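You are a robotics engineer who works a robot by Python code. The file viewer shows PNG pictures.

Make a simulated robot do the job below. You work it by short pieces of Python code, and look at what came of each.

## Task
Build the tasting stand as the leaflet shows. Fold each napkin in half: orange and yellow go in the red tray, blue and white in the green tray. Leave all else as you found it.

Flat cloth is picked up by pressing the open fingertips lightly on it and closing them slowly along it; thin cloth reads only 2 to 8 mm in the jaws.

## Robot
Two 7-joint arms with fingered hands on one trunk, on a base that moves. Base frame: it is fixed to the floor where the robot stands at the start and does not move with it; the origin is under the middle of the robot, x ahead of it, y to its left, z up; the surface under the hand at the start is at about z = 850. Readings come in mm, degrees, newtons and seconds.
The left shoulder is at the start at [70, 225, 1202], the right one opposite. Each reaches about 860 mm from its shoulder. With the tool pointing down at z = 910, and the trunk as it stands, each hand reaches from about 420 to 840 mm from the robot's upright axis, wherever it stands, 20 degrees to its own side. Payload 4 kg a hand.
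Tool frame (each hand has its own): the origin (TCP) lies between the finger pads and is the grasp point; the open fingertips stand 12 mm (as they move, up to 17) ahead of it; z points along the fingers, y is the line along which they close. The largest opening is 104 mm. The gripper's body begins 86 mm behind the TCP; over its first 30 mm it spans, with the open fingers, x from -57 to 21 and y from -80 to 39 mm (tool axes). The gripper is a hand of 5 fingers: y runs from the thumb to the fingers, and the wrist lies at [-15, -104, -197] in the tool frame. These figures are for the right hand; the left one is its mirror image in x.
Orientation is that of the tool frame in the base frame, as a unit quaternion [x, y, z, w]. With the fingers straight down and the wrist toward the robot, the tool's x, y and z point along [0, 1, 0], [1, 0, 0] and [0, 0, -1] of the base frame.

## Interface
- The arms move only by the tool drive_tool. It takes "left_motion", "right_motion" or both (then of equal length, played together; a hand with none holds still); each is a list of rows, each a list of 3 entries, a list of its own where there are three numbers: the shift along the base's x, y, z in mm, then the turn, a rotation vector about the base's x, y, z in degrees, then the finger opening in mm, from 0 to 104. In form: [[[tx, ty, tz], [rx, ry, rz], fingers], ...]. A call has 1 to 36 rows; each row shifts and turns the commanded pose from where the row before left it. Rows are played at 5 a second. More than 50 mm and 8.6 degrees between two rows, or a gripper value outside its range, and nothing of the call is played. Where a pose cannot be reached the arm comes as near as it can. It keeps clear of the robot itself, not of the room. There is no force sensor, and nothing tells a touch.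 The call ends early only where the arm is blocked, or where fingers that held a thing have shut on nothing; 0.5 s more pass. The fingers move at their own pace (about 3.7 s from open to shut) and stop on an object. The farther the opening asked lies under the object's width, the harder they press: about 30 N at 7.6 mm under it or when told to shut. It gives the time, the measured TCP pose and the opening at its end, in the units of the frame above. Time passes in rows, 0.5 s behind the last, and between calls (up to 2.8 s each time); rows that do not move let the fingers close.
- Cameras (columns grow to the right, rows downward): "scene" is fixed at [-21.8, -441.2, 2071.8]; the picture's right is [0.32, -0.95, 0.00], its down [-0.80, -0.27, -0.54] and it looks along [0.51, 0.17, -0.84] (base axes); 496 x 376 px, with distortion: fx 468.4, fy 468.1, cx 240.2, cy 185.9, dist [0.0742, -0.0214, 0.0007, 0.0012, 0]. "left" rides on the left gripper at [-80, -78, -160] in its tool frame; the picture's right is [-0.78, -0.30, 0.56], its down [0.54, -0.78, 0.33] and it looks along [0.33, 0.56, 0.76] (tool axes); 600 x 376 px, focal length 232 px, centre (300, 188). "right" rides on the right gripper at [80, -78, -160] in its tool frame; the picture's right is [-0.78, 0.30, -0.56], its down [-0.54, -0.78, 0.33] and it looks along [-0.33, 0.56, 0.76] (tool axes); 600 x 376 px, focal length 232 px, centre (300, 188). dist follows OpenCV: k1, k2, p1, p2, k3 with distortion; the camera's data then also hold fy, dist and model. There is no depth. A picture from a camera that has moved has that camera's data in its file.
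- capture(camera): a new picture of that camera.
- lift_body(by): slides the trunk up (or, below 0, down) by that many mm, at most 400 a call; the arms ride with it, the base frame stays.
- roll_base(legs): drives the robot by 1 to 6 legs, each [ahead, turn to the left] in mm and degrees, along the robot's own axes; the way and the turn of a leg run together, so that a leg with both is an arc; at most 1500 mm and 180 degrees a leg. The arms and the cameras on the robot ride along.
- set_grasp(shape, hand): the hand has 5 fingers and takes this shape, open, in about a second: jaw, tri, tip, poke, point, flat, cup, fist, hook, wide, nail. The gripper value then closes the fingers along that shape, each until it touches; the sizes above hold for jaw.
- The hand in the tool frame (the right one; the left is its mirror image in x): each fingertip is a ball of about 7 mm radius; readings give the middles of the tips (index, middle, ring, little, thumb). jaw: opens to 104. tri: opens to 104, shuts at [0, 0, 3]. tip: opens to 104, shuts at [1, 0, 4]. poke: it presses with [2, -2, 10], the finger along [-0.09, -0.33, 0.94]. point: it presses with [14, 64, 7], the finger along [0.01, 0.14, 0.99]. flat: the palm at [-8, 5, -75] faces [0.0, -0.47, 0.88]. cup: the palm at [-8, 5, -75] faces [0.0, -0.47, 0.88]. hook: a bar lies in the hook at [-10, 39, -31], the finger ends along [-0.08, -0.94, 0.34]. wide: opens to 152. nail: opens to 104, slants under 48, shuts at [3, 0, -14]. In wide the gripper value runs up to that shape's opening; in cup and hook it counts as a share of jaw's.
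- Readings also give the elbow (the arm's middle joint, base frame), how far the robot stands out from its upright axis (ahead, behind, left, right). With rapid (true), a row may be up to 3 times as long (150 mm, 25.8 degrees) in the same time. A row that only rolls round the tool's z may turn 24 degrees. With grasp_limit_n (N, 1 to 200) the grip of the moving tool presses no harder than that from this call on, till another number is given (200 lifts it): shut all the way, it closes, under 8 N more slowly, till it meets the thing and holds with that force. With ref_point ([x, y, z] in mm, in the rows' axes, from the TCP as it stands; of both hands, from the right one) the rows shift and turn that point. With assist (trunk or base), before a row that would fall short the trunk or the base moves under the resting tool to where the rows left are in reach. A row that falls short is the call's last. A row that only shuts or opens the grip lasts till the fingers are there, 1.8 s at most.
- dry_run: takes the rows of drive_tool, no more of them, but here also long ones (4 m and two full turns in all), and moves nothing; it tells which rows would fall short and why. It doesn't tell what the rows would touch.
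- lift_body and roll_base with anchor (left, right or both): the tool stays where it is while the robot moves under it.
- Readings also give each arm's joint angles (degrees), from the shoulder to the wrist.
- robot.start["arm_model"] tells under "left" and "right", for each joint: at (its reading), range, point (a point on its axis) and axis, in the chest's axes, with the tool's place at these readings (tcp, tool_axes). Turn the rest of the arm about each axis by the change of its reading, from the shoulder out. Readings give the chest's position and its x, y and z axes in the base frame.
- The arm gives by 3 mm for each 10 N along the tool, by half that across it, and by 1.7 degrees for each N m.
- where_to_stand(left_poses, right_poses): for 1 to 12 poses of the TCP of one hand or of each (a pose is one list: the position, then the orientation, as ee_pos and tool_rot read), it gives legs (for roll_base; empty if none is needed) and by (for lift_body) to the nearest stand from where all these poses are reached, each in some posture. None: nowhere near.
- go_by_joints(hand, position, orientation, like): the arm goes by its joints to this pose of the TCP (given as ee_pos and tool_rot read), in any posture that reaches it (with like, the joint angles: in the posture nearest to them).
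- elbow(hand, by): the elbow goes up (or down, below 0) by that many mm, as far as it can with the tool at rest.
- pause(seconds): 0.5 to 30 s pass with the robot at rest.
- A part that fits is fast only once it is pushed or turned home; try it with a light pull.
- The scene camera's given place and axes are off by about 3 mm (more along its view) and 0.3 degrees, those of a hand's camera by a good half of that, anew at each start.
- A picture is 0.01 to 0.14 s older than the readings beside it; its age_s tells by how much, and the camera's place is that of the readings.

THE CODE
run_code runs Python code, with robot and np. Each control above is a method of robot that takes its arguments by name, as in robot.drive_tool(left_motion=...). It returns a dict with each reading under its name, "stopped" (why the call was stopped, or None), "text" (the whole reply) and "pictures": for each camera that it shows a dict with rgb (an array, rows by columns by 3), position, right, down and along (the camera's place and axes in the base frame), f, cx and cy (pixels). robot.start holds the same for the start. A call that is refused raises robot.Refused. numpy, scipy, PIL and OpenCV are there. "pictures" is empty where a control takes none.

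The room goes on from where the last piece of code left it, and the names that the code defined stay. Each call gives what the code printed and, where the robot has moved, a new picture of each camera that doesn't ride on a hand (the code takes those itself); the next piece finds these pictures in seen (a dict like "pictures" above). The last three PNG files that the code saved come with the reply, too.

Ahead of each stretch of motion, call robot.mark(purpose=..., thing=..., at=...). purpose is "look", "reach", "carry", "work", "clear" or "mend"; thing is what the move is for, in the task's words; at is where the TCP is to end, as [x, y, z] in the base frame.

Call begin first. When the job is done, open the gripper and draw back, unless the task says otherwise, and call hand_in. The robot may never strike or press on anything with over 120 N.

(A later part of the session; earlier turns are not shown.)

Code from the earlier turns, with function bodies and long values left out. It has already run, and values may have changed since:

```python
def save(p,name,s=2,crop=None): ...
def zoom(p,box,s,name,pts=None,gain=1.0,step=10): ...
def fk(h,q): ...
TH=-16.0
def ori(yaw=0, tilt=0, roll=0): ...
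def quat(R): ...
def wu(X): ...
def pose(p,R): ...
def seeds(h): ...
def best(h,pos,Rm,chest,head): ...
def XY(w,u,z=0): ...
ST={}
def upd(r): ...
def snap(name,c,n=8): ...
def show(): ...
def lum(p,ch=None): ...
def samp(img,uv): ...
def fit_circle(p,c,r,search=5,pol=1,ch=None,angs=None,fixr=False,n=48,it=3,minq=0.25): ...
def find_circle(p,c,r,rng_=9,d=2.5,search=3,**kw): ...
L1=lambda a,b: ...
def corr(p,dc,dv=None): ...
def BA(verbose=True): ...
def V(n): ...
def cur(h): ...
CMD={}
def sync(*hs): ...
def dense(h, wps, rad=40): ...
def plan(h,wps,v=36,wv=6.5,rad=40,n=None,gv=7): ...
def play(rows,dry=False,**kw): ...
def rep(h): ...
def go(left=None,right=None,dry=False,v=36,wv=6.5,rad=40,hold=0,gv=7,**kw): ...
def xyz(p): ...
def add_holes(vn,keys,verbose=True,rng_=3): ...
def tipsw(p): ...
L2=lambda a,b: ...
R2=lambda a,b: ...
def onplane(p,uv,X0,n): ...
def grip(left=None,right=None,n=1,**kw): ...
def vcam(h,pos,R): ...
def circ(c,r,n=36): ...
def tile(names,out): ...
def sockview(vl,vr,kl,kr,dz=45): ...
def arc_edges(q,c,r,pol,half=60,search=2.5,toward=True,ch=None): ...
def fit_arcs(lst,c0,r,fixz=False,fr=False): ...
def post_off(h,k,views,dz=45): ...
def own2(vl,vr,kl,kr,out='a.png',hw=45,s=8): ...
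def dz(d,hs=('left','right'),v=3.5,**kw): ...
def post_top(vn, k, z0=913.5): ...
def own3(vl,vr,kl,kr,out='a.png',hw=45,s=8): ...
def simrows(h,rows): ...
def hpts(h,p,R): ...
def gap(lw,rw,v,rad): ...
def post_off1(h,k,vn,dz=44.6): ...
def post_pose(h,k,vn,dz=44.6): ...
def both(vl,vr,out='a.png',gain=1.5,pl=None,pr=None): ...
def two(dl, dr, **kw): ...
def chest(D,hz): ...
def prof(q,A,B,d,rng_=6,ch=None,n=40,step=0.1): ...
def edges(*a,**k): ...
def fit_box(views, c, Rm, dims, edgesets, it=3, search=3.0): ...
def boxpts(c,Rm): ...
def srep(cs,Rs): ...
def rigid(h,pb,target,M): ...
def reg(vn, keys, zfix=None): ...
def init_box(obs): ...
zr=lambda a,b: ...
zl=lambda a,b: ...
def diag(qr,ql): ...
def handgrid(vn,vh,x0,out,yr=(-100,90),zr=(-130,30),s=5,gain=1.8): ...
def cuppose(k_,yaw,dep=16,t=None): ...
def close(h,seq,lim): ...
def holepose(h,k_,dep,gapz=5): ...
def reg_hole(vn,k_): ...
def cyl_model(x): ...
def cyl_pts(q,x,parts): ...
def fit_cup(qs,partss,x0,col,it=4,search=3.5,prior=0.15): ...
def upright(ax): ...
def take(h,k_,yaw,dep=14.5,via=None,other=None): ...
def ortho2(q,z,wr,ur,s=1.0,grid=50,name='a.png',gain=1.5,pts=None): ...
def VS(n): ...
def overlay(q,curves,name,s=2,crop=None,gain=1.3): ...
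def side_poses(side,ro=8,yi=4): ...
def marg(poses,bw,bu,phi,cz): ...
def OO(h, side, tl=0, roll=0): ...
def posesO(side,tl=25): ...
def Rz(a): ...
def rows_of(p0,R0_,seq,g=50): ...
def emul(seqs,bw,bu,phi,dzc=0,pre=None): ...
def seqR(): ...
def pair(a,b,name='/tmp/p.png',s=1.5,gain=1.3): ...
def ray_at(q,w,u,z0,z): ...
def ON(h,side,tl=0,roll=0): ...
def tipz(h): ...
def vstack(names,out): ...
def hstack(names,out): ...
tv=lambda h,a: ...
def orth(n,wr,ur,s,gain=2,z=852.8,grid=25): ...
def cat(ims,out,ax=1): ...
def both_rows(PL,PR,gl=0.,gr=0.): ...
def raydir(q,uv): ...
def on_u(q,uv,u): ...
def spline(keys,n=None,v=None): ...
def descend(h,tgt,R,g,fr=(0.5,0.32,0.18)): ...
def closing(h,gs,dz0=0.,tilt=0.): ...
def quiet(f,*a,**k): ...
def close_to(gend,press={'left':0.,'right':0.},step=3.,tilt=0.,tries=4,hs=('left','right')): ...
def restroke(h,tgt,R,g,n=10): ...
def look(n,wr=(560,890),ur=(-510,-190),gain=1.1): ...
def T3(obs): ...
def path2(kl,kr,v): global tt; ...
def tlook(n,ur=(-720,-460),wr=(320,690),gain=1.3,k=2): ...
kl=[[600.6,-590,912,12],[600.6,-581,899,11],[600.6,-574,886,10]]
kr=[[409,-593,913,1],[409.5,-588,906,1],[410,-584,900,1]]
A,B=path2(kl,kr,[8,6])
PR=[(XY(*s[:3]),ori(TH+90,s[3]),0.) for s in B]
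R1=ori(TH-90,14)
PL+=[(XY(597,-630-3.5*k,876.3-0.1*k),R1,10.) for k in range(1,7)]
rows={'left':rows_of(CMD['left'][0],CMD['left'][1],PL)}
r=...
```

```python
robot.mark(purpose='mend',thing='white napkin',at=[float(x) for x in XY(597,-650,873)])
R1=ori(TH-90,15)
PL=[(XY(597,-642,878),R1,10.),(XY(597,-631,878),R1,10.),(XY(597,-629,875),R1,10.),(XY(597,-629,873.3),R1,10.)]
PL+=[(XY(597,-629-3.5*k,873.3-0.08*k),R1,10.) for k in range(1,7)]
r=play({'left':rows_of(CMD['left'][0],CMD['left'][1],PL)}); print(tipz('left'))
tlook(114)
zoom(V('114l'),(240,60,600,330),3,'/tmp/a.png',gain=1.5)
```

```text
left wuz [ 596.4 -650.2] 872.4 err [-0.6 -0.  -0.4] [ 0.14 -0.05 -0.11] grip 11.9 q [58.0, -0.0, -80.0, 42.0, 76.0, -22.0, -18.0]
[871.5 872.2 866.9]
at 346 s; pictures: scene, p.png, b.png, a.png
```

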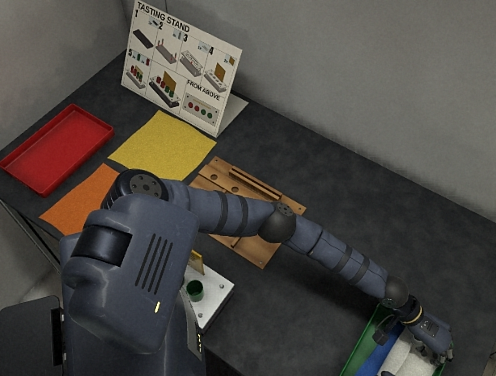

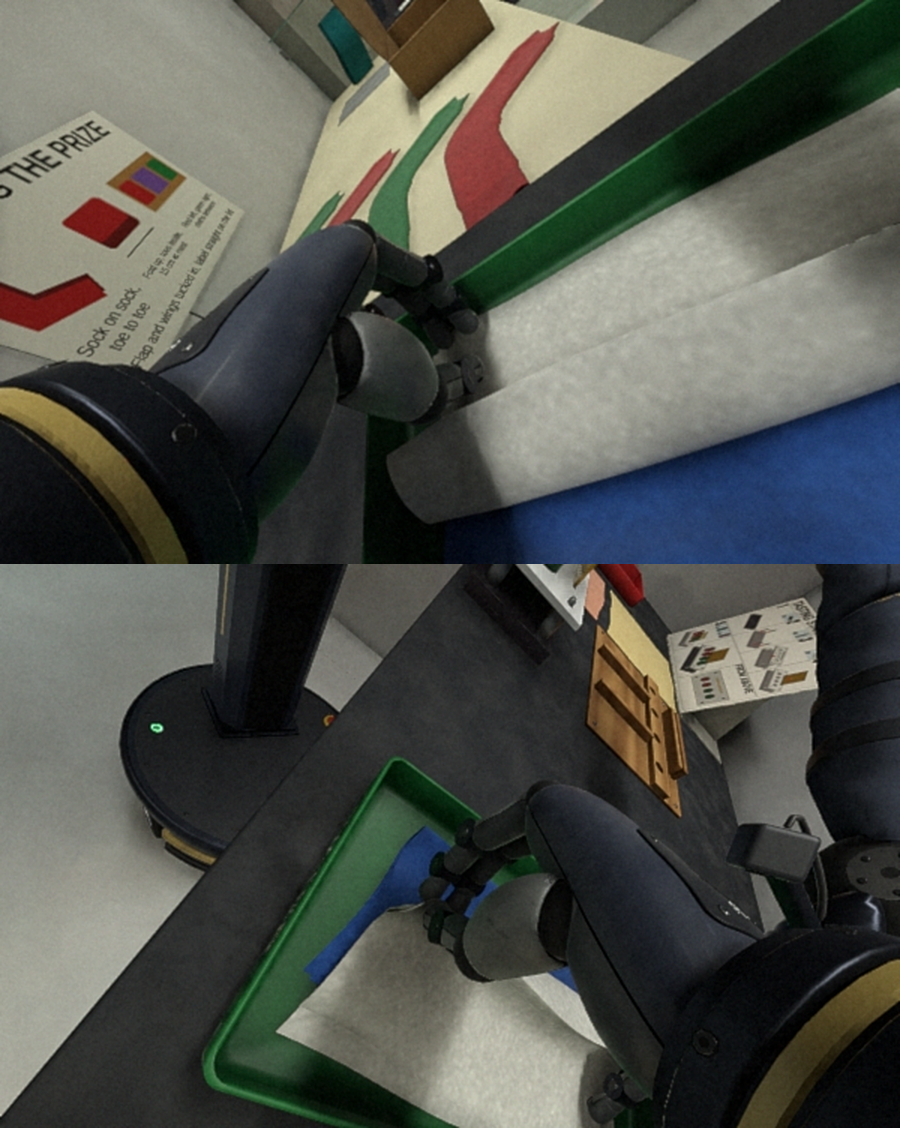

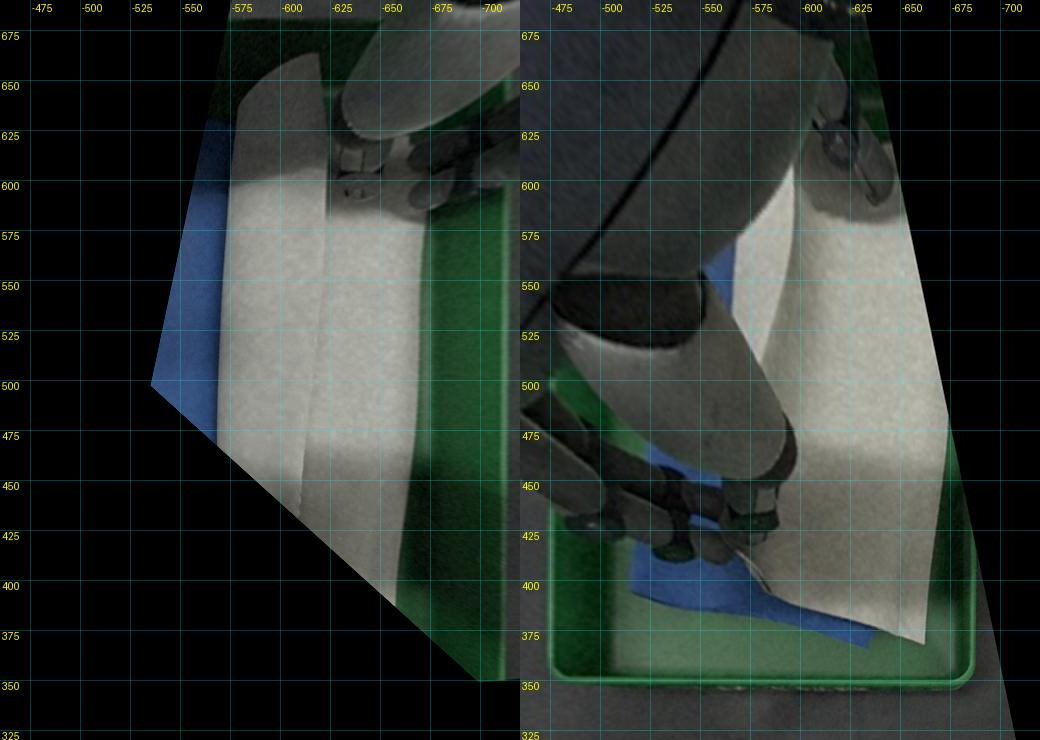

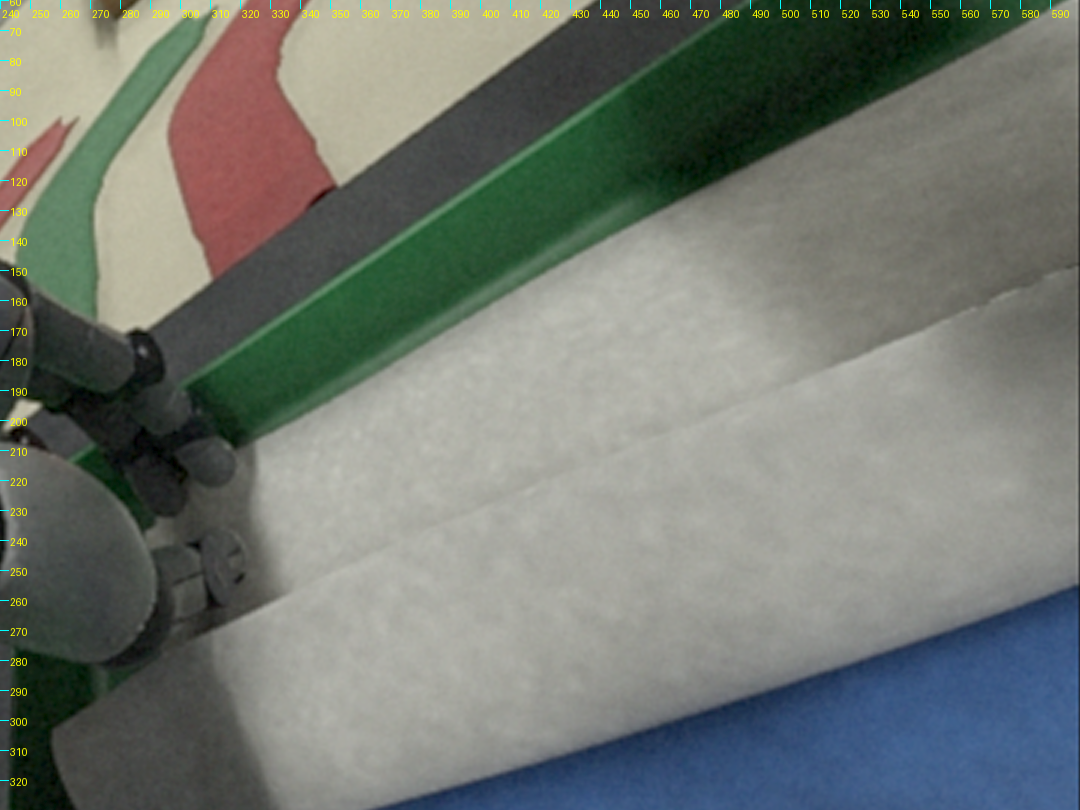

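```python
robot.mark(purpose='mend',thing='white napkin',at=[float(x) for x in XY(414,-606,958)])
R1=ori(TH+90,1)
PR=[(XY(w_,u_,z_),R1,0.) for w_,u_,z_ in[(410,-587,908),(410.5,-591,918),(411,-595,928),(412,-599,938),(413,-602,947),(414,-605,954),(414,-606,958)]]
r=play({'right':rows_of(CMD['right'][0],CMD['right'][1],PR)})
tlook(115)
zoom(V('115r'),(170,170,430,376),4,'/tmp/a.png',gain=1.7)
```

```text
right wuz [ 413.9 -606.6] 957.8 err [-0.2 -0.6 -0.2] [-0.08 -0.08 -0.21] grip 6.6 q [66.0, 41.0, -79.0, 76.0, 112.0, -86.0, -100.0]
at 349 s; pictures: scene, p.png, b.png, a.png
```

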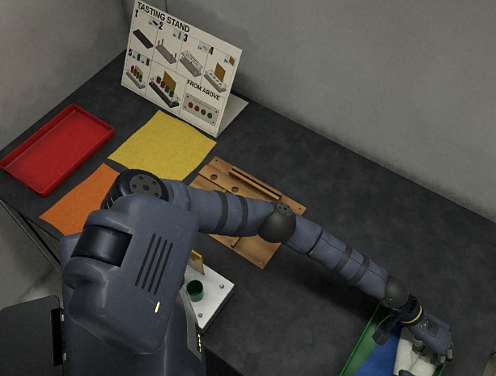

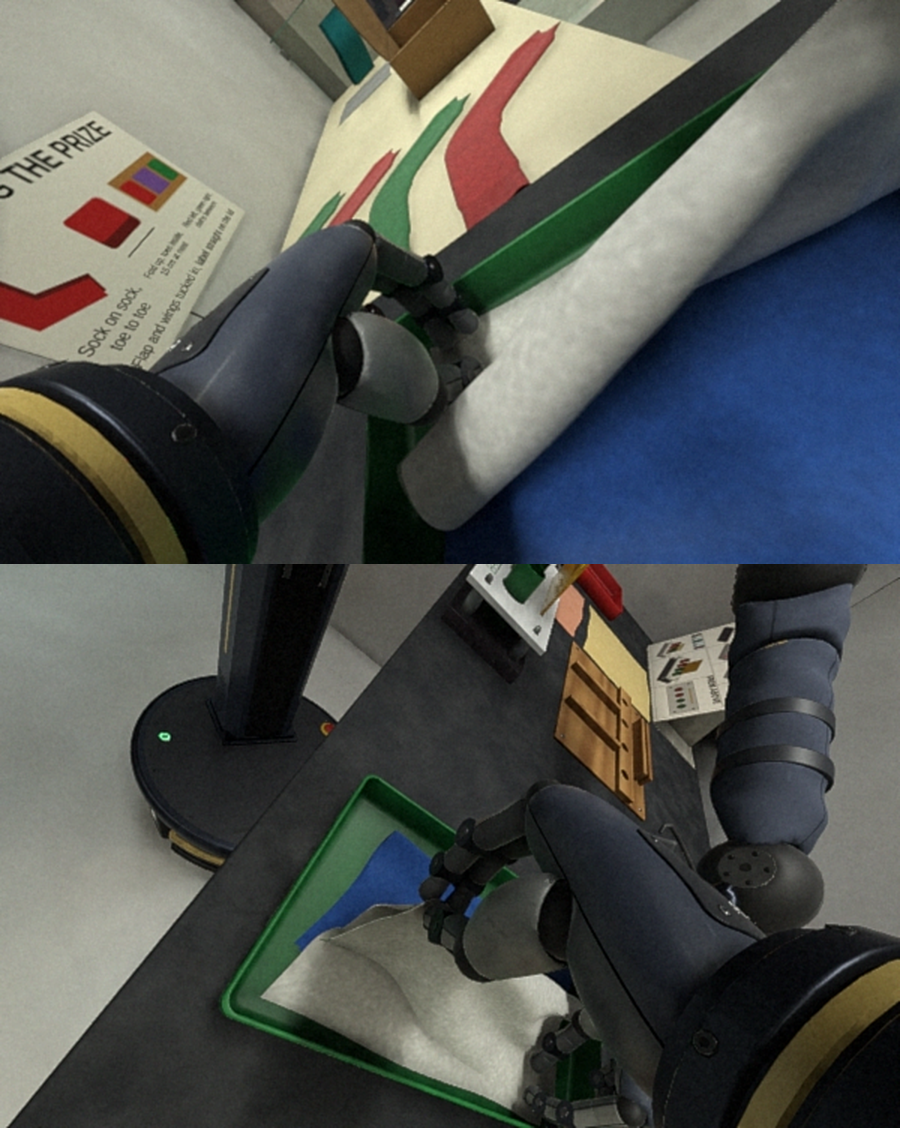

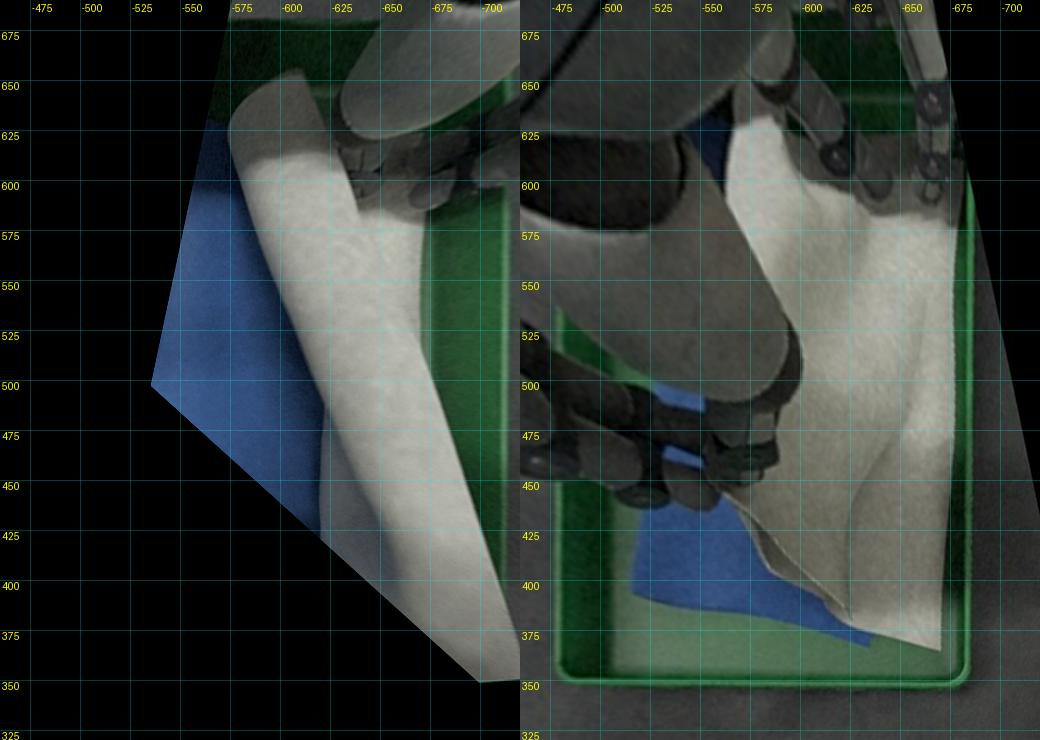

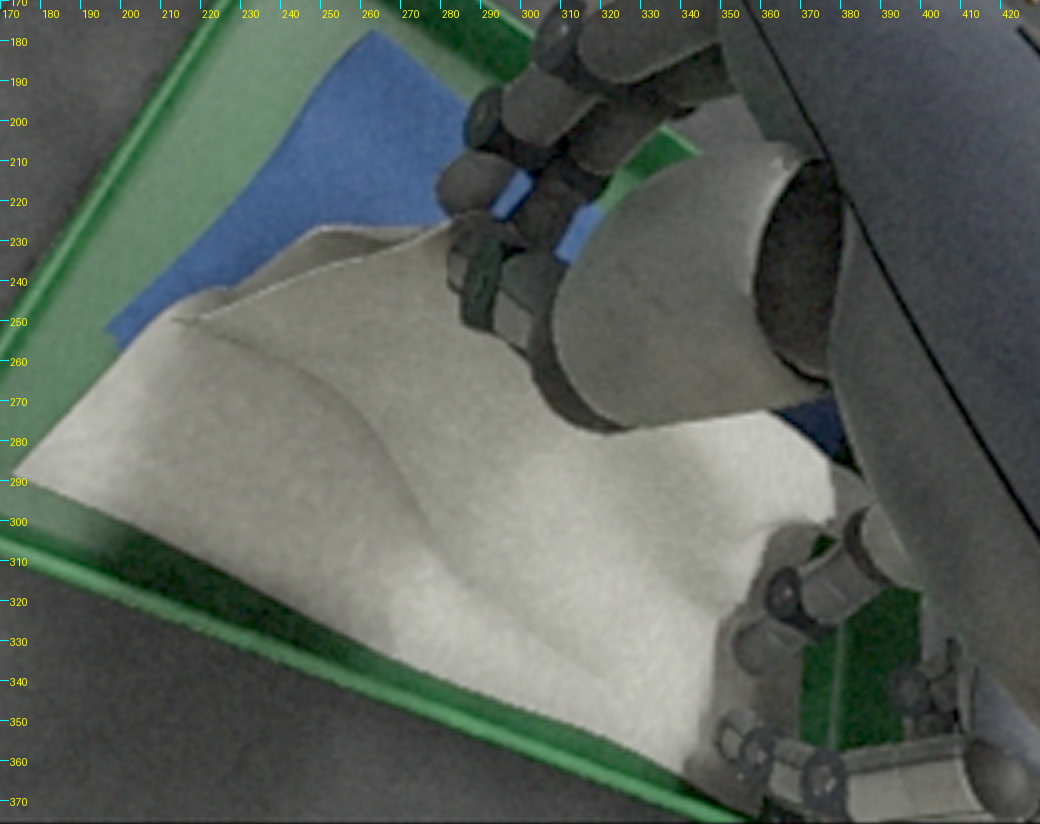

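```python
robot.mark(purpose='mend',thing='white napkin',at=[float(x) for x in XY(410,-606,910)])
K=[(413.5,-613,960,7),(413,-621,960,13),(412.5,-629,959,19),(412,-635,956,22),(411.5,-637,951,24),(411,-636,945,25),(410.5,-632,939,25),(410,-626,932,25),(410,-619,924,25),(410,-612,916,25),(410,-607,910,25)]
PR=[(XY(*k[:3]),ori(TH+90,k[3]),0.) for k in K]
rows={'right':rows_of(CMD['right'][0],CMD['right'][1],PR)}
r=quiet(play,rows,dry=True); print(r['text'][:200])
if 'every row' in r['text']:
    r=play(rows)
    tlook(116)
    zoom(V('116r'),(170,170,430,376),4,'/tmp/a.png',gain=1.7)
```

```text
every row is in reach
right fingertips at the last pose, as now bent (base frame): [[221.0, -686.0, 911.0], [237.0, -692.0, 910.0], [242.0, -734.0, 968.0], [253.0, -741.0, 971.0], [225.0, -700.0, 908.
right wuz [ 410.4 -607.5] 909.9 err [ 0.3 -0.6 -0.1] [-0.    0.09 -0.36] grip 6.6 q [58.0, 28.0, -73.0, 40.0, 124.0, -103.0, -122.0]
at 352 s; pictures: scene, p.png, b.png, a.png
```

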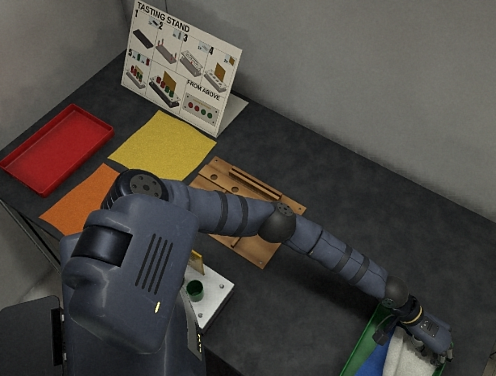

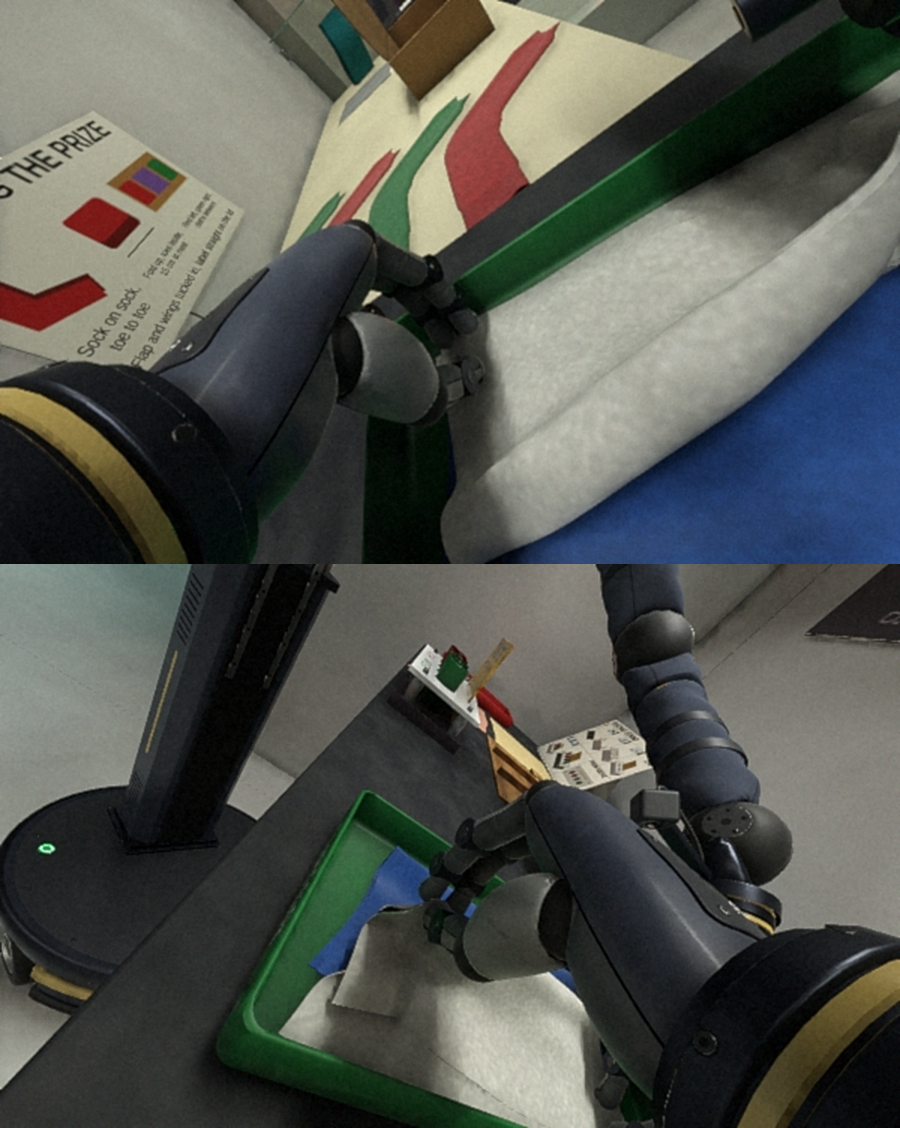

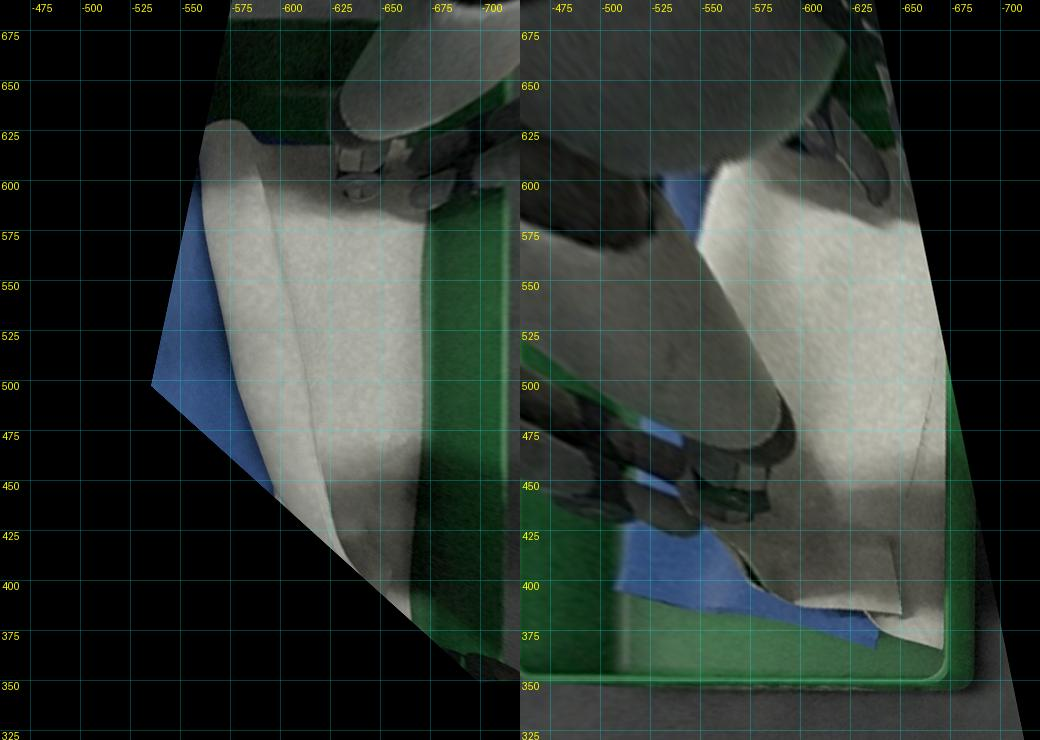

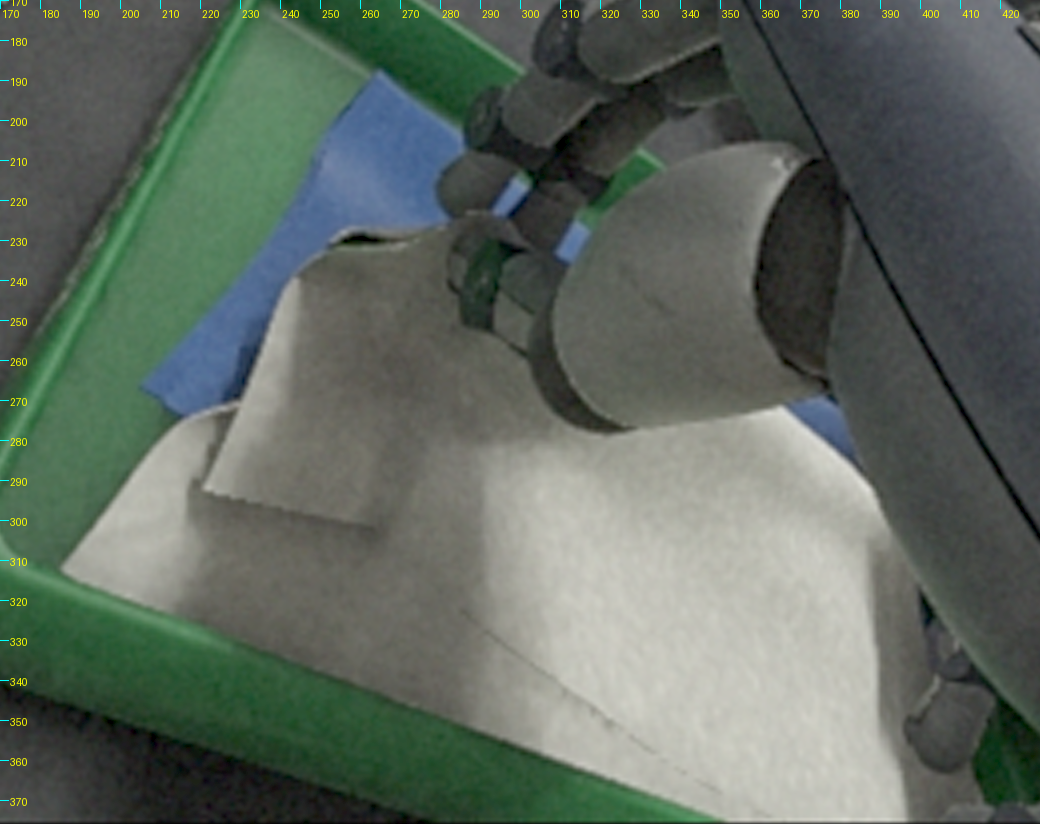

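```python
robot.mark(purpose='work',thing='white napkin',at=[float(x) for x in XY(406,-579,880)])
K=[(409,-601,904,19,0),(408,-595,897,13,0),(407,-589,890,7,0),(406,-583,884,1,0),(406,-579,880,-4,0),(406,-579,880,-4,12),(406,-579,880,-4,19),(406,-577,882,-4,22),(406,-571,889,-4,22),(405,-563,905,-3,22),(402,-556,935,0,22),(400,-552,960,0,22)]
PR=[(XY(*k[:3]),ori(TH+90,k[3]),float(k[4])) for k in K]
pl,Rl=CMD['left'][:2]
PL=[(pl,Rl,10.)]*7+[(XY(597,-648,880),Rl,10.),(XY(598,-640,898),Rl,10.),(XY(598,-622,922),ori(TH-90,12),14.),(XY(598,-595,945),ori(TH-90,8),20.),(XY(598,-570,960),ori(TH-90,5),22.)]
rows=both_rows(PL,PR)
r=quiet(play,rows,dry=True); print(r['text'][:60])
if 'every row' in r['text']:
    r=play(rows)
    tlook(117,k=4)
    zoom(V('117r'),(170,150,430,376),4,'/tmp/a.png',gain=1.5)
```

```text
every row is in reach
left fingertips at the last pose, as n
left wuz [ 597.9 -570.7] 959.6 err [-0.3 -0.6 -0.4] [ 0.12 -0.13  0.25] grip 19.9 q [67.0, 17.0, -84.0, 76.0, 60.0, -43.0, 12.0]
right wuz [ 400.3 -551.8] 960.2 err [0.3 0.1 0.2] [-0.34  0.05 -0.1 ] grip 20.4 q [65.0, 44.0, -81.0, 90.0, 109.0, -80.0, -90.0]
at 356 s; pictures: scene, p.png, b.png, a.png
```

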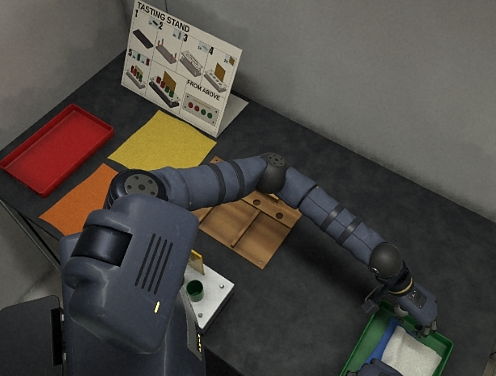

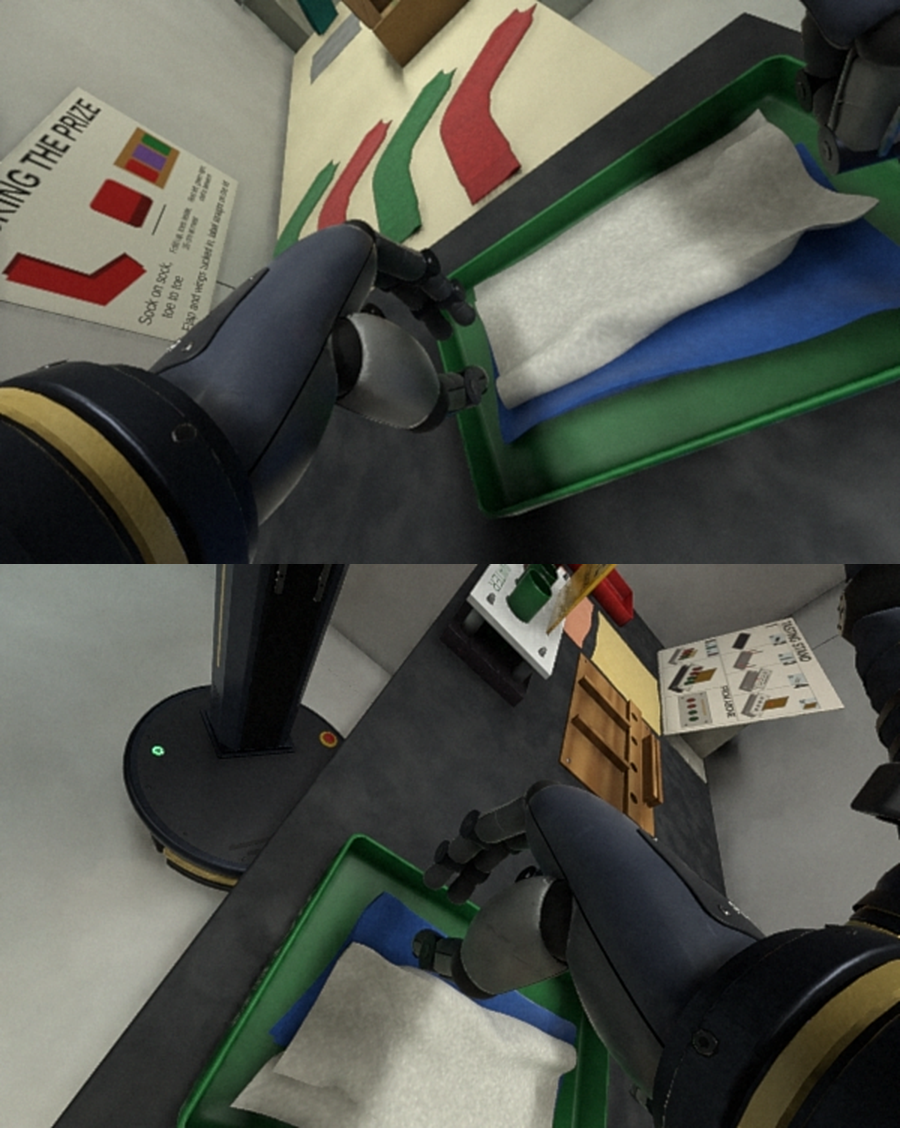

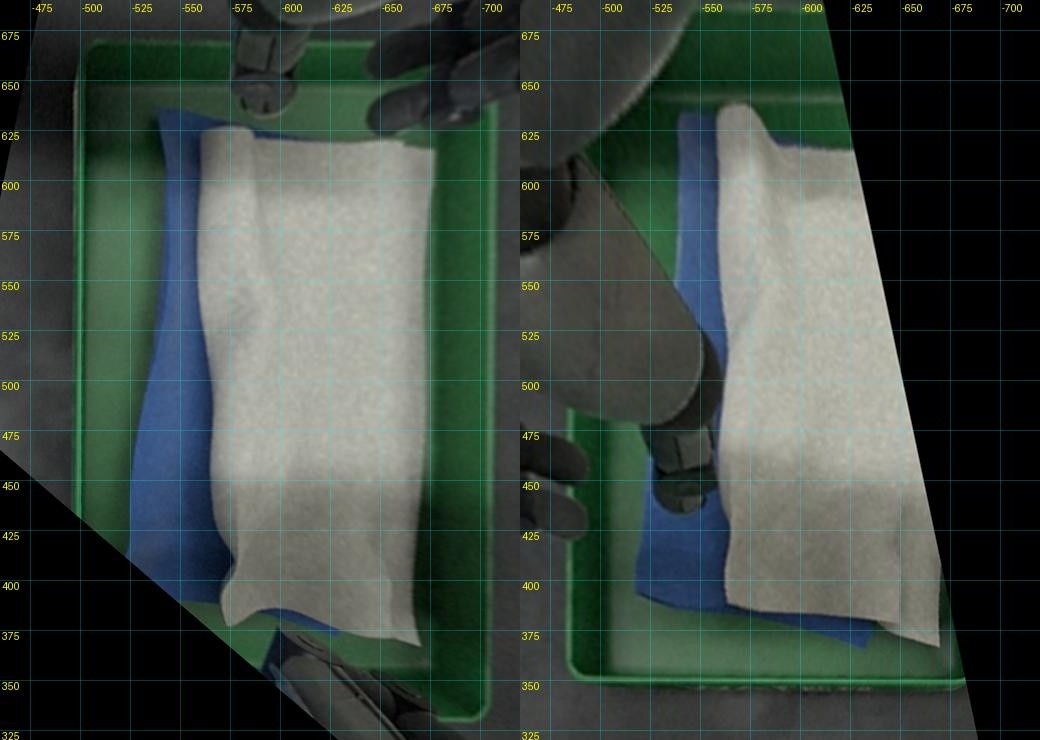

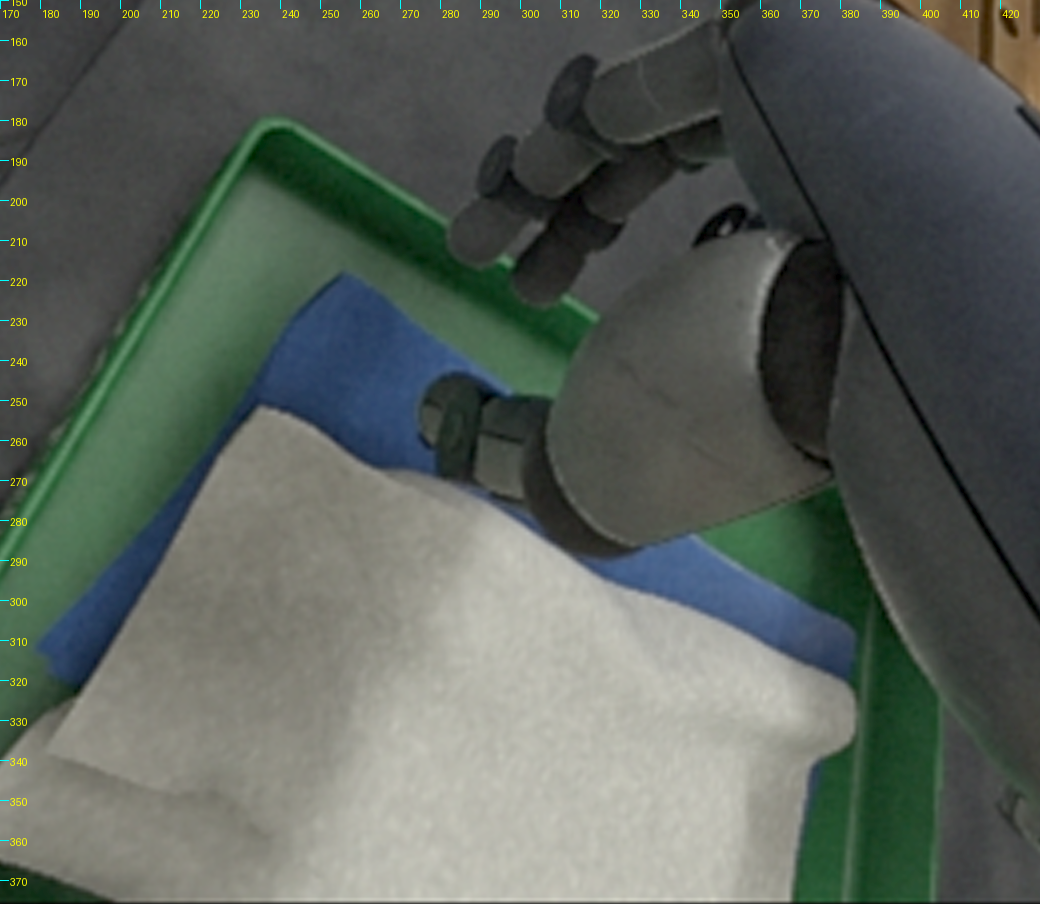

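```python
snap('118s','scene',8)
cat([orth('118s',(280,900),(140,720),1.6,gain=1.3,grid=50),orth('118s',(280,900),(400,720),1.6,gain=1.3,grid=50,z=884)],'/tmp/a.png',1)
# leaflet top corners from two views
save(VS('118s'),'/tmp/b.png',s=4,crop=(100,0,260,150))
zoom(V('117r'),(420,20,600,140),6,'/tmp/c.png',gain=1.3)
```

```text
at 356 s; pictures: a.png, b.png, c.png
```

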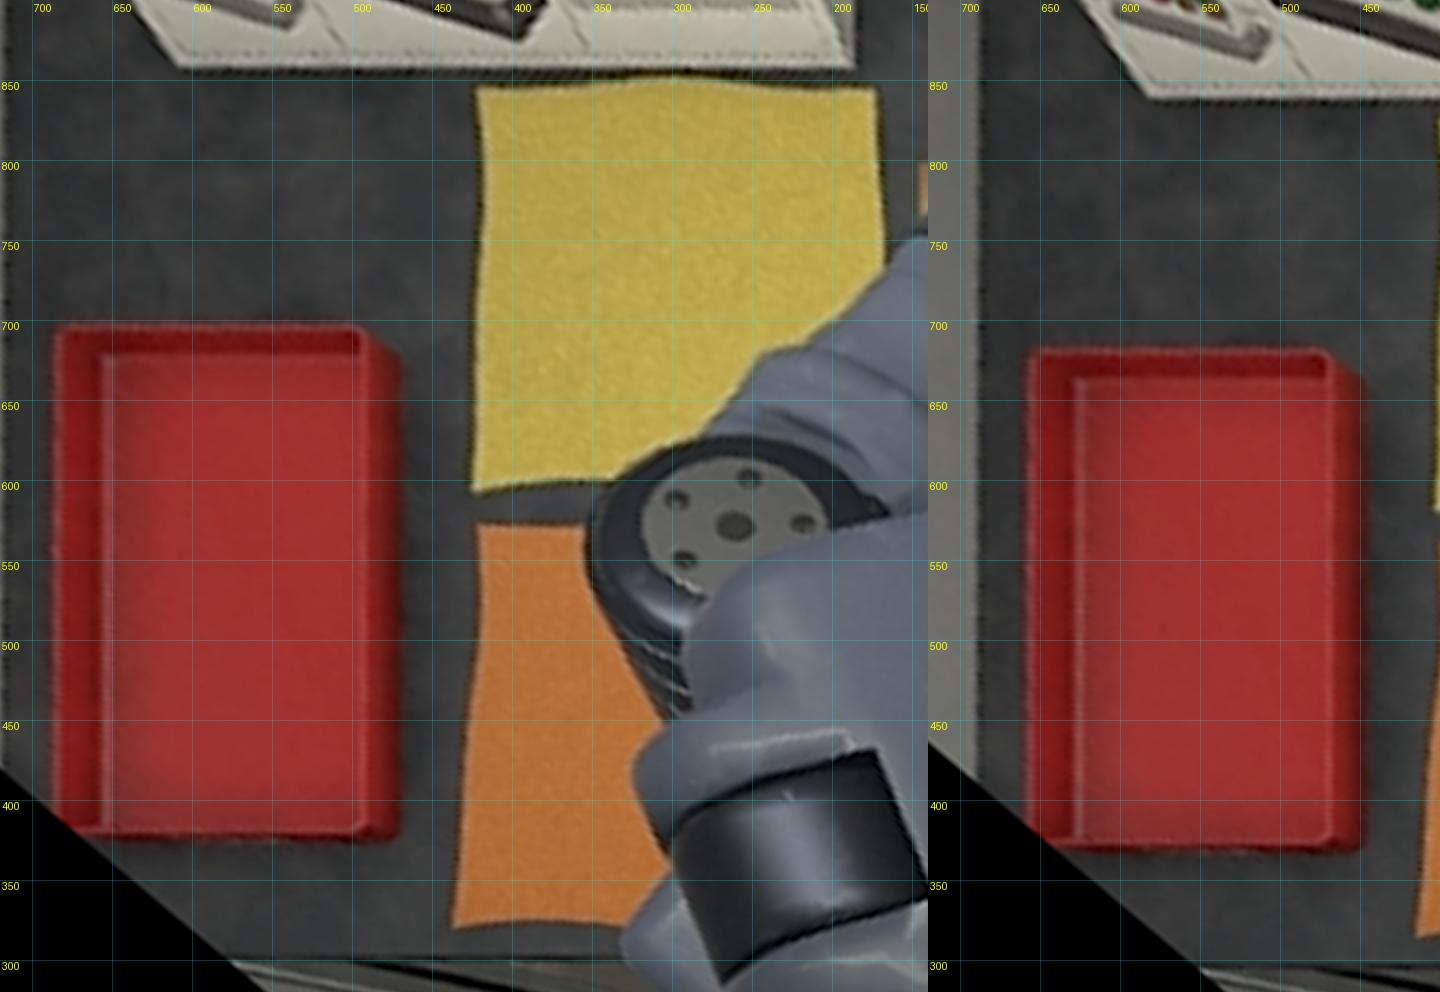

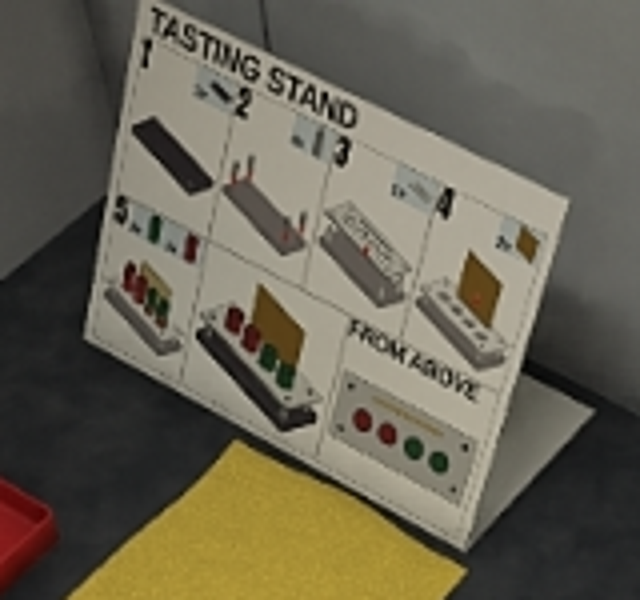

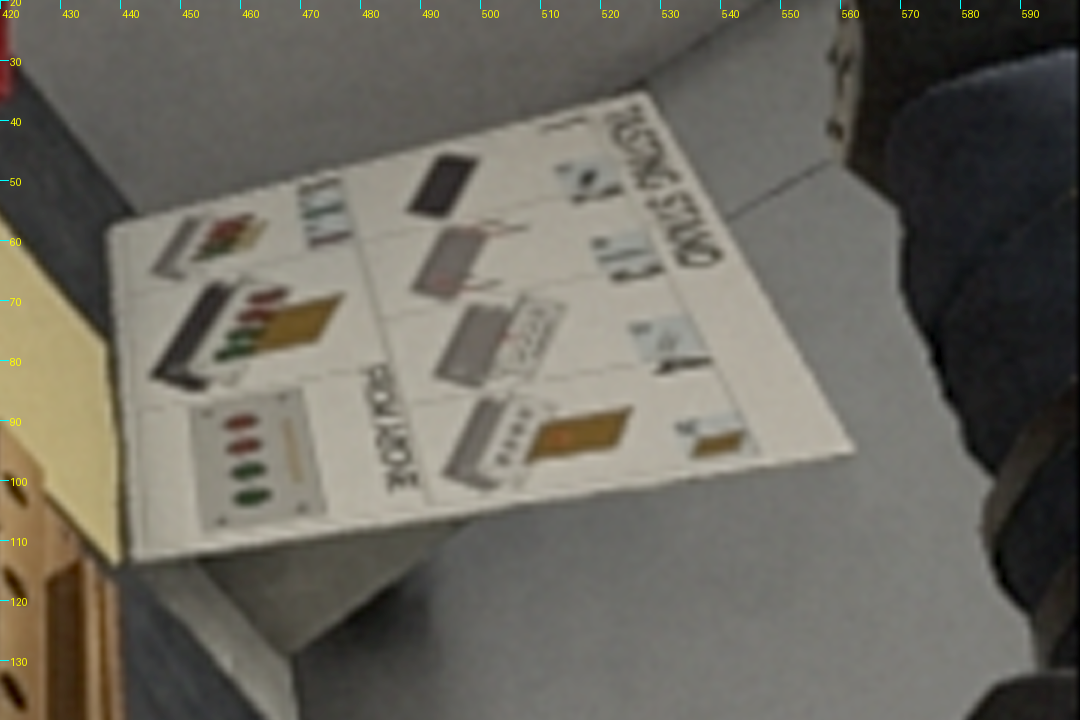

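```python
print('leaflet top right',T3([(VS('118s'),(242,50)),(V('117r'),(562.3,95))]))
def posesL():
    O=lambda h,t=3: ori(TH+(90 if h=='right' else -90),t)
    P={}
    P['n1']=[('right',XY(548,300,862),O('right')),('left',XY(343,315,862),O('left')),('right',XY(560,340,1020),O('right',8)),('left',XY(355,340,1020),O('left',0))]
    P['n2']=[('right',XY(795,298,862),O('right')),('left',XY(625,305,862),O('left')),('right',XY(760,330,1020),O('right',8)),('left',XY(560,330,1020),O('left',0))]
    P['t']=[('right',XY(628,635,1010),O('right',22)),('left',XY(426,635,1010),O('left',-12)),('right',XY(628,630,950),O('right',22)),('left',XY(426,630,950),O('left',-12)),('right',XY(628,510,882),O('right',6)),('left',XY(426,510,882),O('left',0))]
    return P
P=posesL(); res=[]
for phi in (32,40,48):
  for bw in (130,160,190):
    for bu in (70,105,140):
        m={k:marg(v,bw,bu,phi,1311) for k,v in P.items()}
        res.append((min(min(v) for v in m.values()),phi,bw,bu,m))
res.sort(key=lambda x:-x[0])
for r_ in res[:10]: print(r_)
```

```text
leaflet top right (array([1007. ,  186.7]), np.float64(1113.6), array([-0.2,  0.1,  0.1,  0.1]))
(18, 40, 190, 70, {'n1': [33, 32, 22, 18], 'n2': [64, 19, 53, 32], 't': [23, 22, 20, 28, 35, 38]})
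(15, 40, 190, 105, {'n1': [28, 30, 16, 15], 'n2': [70, 18, 48, 33], 't': [31, 23, 29, 30, 42, 48]})
(13, 32, 130, 140, {'n1': [37, 32, 26, 17], 'n2': [48, 13, 62, 35], 't': [23, 26, 20, 33, 35, 47]})
(12, 32, 160, 140, {'n1': [33, 27, 21, 12], 'n2': [59, 22, 59, 36], 't': [24, 27, 22, 34, 36, 49]})
(11, 32, 160, 105, {'n1': [37, 29, 27, 14], 'n2': [53, 25, 61, 36], 't': [15, 25, 11, 32, 29, 49]})
(11, 40, 190, 140, {'n1': [24, 28, 11, 13], 'n2': [66, 16, 44, 33], 't': [38, 25, 36, 32, 48, 49]})
(9, 32, 190, 105, {'n1': [34, 24, 23, 9], 'n2': [57, 31, 56, 37], 't': [17, 26, 14, 33, 30, 48]})
(7, 40, 160, 105, {'n1': [32, 34, 20, 20], 'n2': [64, 7, 55, 31], 't': [30, 23, 28, 30, 42, 45]})
(6, 32, 190, 140, {'n1': [29, 23, 17, 6], 'n2': [63, 29, 52, 37], 't': [25, 28, 23, 35, 37, 48]})
(6, 40, 160, 140, {'n1': [28, 33, 15, 18], 'n2': [68, 6, 51, 28], 't': [38, 25, 36, 31, 48, 46]})
at 356 s; pictures: none, as the robot has not moved
```

```python
sync()
BW,BU,PHI=188,85,40
x,y,hd=ST['robot x, y, heading']; c0=np.array([x,y,0.]); c1=XY(BW,BU,0); M=Rz(hd-(TH+PHI))
back=lambda p,R:(c0+M@(p-c1),M@R)
pre={'right':back(XY(575,300,1085),ori(TH+90,10)),'left':back(XY(400,400,1085),ori(TH-75,0))}
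for h in pre: print(h,np.round(wu(pre[h][0])))
def seqL():
    S={'left':[],'right':[]}
    def add(fw,fu,nw,nu,z,tf,tn):
        S['right'].append((XY(fw,fu,z),ori(TH+90,tf))); S['left'].append((XY(nw,nu,z),ori(TH-90,tn)))
    add(545,300,346,318,900,5,5); add(545,300,346,318,862,5,5); add(545,300,346,300,950,5,3); add(570,370,370,370,1020,8,0)
    add(628,635,426,635,1010,22,-12); add(628,630,426,630,950,22,-12); add(628,510,426,510,882,6,0); add(628,500,426,500,950,6,0)
    add(810,298,625,308,920,5,5); add(810,298,625,308,862,5,5); add(810,298,625,290,950,5,3); add(760,370,570,370,1030,8,0)
    add(628,635,426,635,1010,22,-12); add(628,630,426,630,950,22,-12); add(628,510,426,510,882,6,0); add(628,500,426,500,1000,6,0)
    return S
print(emul(seqL(),BW,BU,PHI,pre=pre))
```

```text
right [ 440. -483.]
left [ 508. -293.]
every row is in reach
left fingertips at the last pose, as now bent (base frame): [[487.0, -446.0, 996.0], [485.0, -464.0, 996.0], [508.0, -482.0, 1055.0], [508.0, -493.0, 1062.0], [523.0, -459.0, 997.0]]
right fingertips at the last pose, as now bent (base frame): [[503.0, -652.0, 998.0], [501.0, -670.0, 998.0], [468.0, -682.0, 1054.0], [465.0, -693.0, 1061.0], [465.0, -657.0, 995.0]]
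at 356 s; pictures: scene
```

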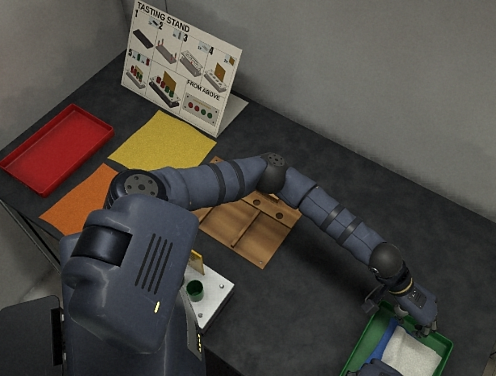

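```python
Lw=[(XY(590,-520,1040),ori(TH-100,3),30),(pre['left'][0],pre['left'][1],30)]
Rw=[(XY(405,-545,1030),ori(TH+70,3),30),(pre['right'][0],pre['right'][1],30)]
r=quiet(go,left=Lw,right=Rw,dry=True); print(r['text'][:100])
if 'every row' in r['text']:
    robot.mark(purpose='clear',thing='white napkin',at=[float(x) for x in pre['left'][0]])
    r=go(left=Lw,right=Rw)
    for h in('left','right'): print(h,'elbow',np.round(wu(np.array(ST[h+'_elbow']))),ST[h+'_elbow'][2])
    print(ST['stands out'])
    snap('119l','left',4);snap('119r','right',4)
    pair('119l','119r')
```

```text
every row is in reach
left fingertips at the last pose, as now bent (base frame): [[388.0, -415.0, 1
left wuz [ 507.5 -292.9] 1084.6 err [-0.1 -0.2 -0.4] [-0.15 -0.17 -0.29] grip 28.1 q [71.0, 51.0, -74.0, 120.0, 108.0, -73.0, -51.0]
right wuz [ 440.6 -483.1] 1084.8 err [ 0.1 -0.4 -0.2] [-0.14 -0.23 -0.25] grip 28.2 q [67.0, 57.0, -75.0, 133.0, 55.0, -52.0, 31.0]
left elbow [678.  38.] 1246.0
right elbow [  41. -680.] 1238.0
[490.0, 270.0, 540.0, 560.0]
at 359 s; pictures: scene, p.png
```

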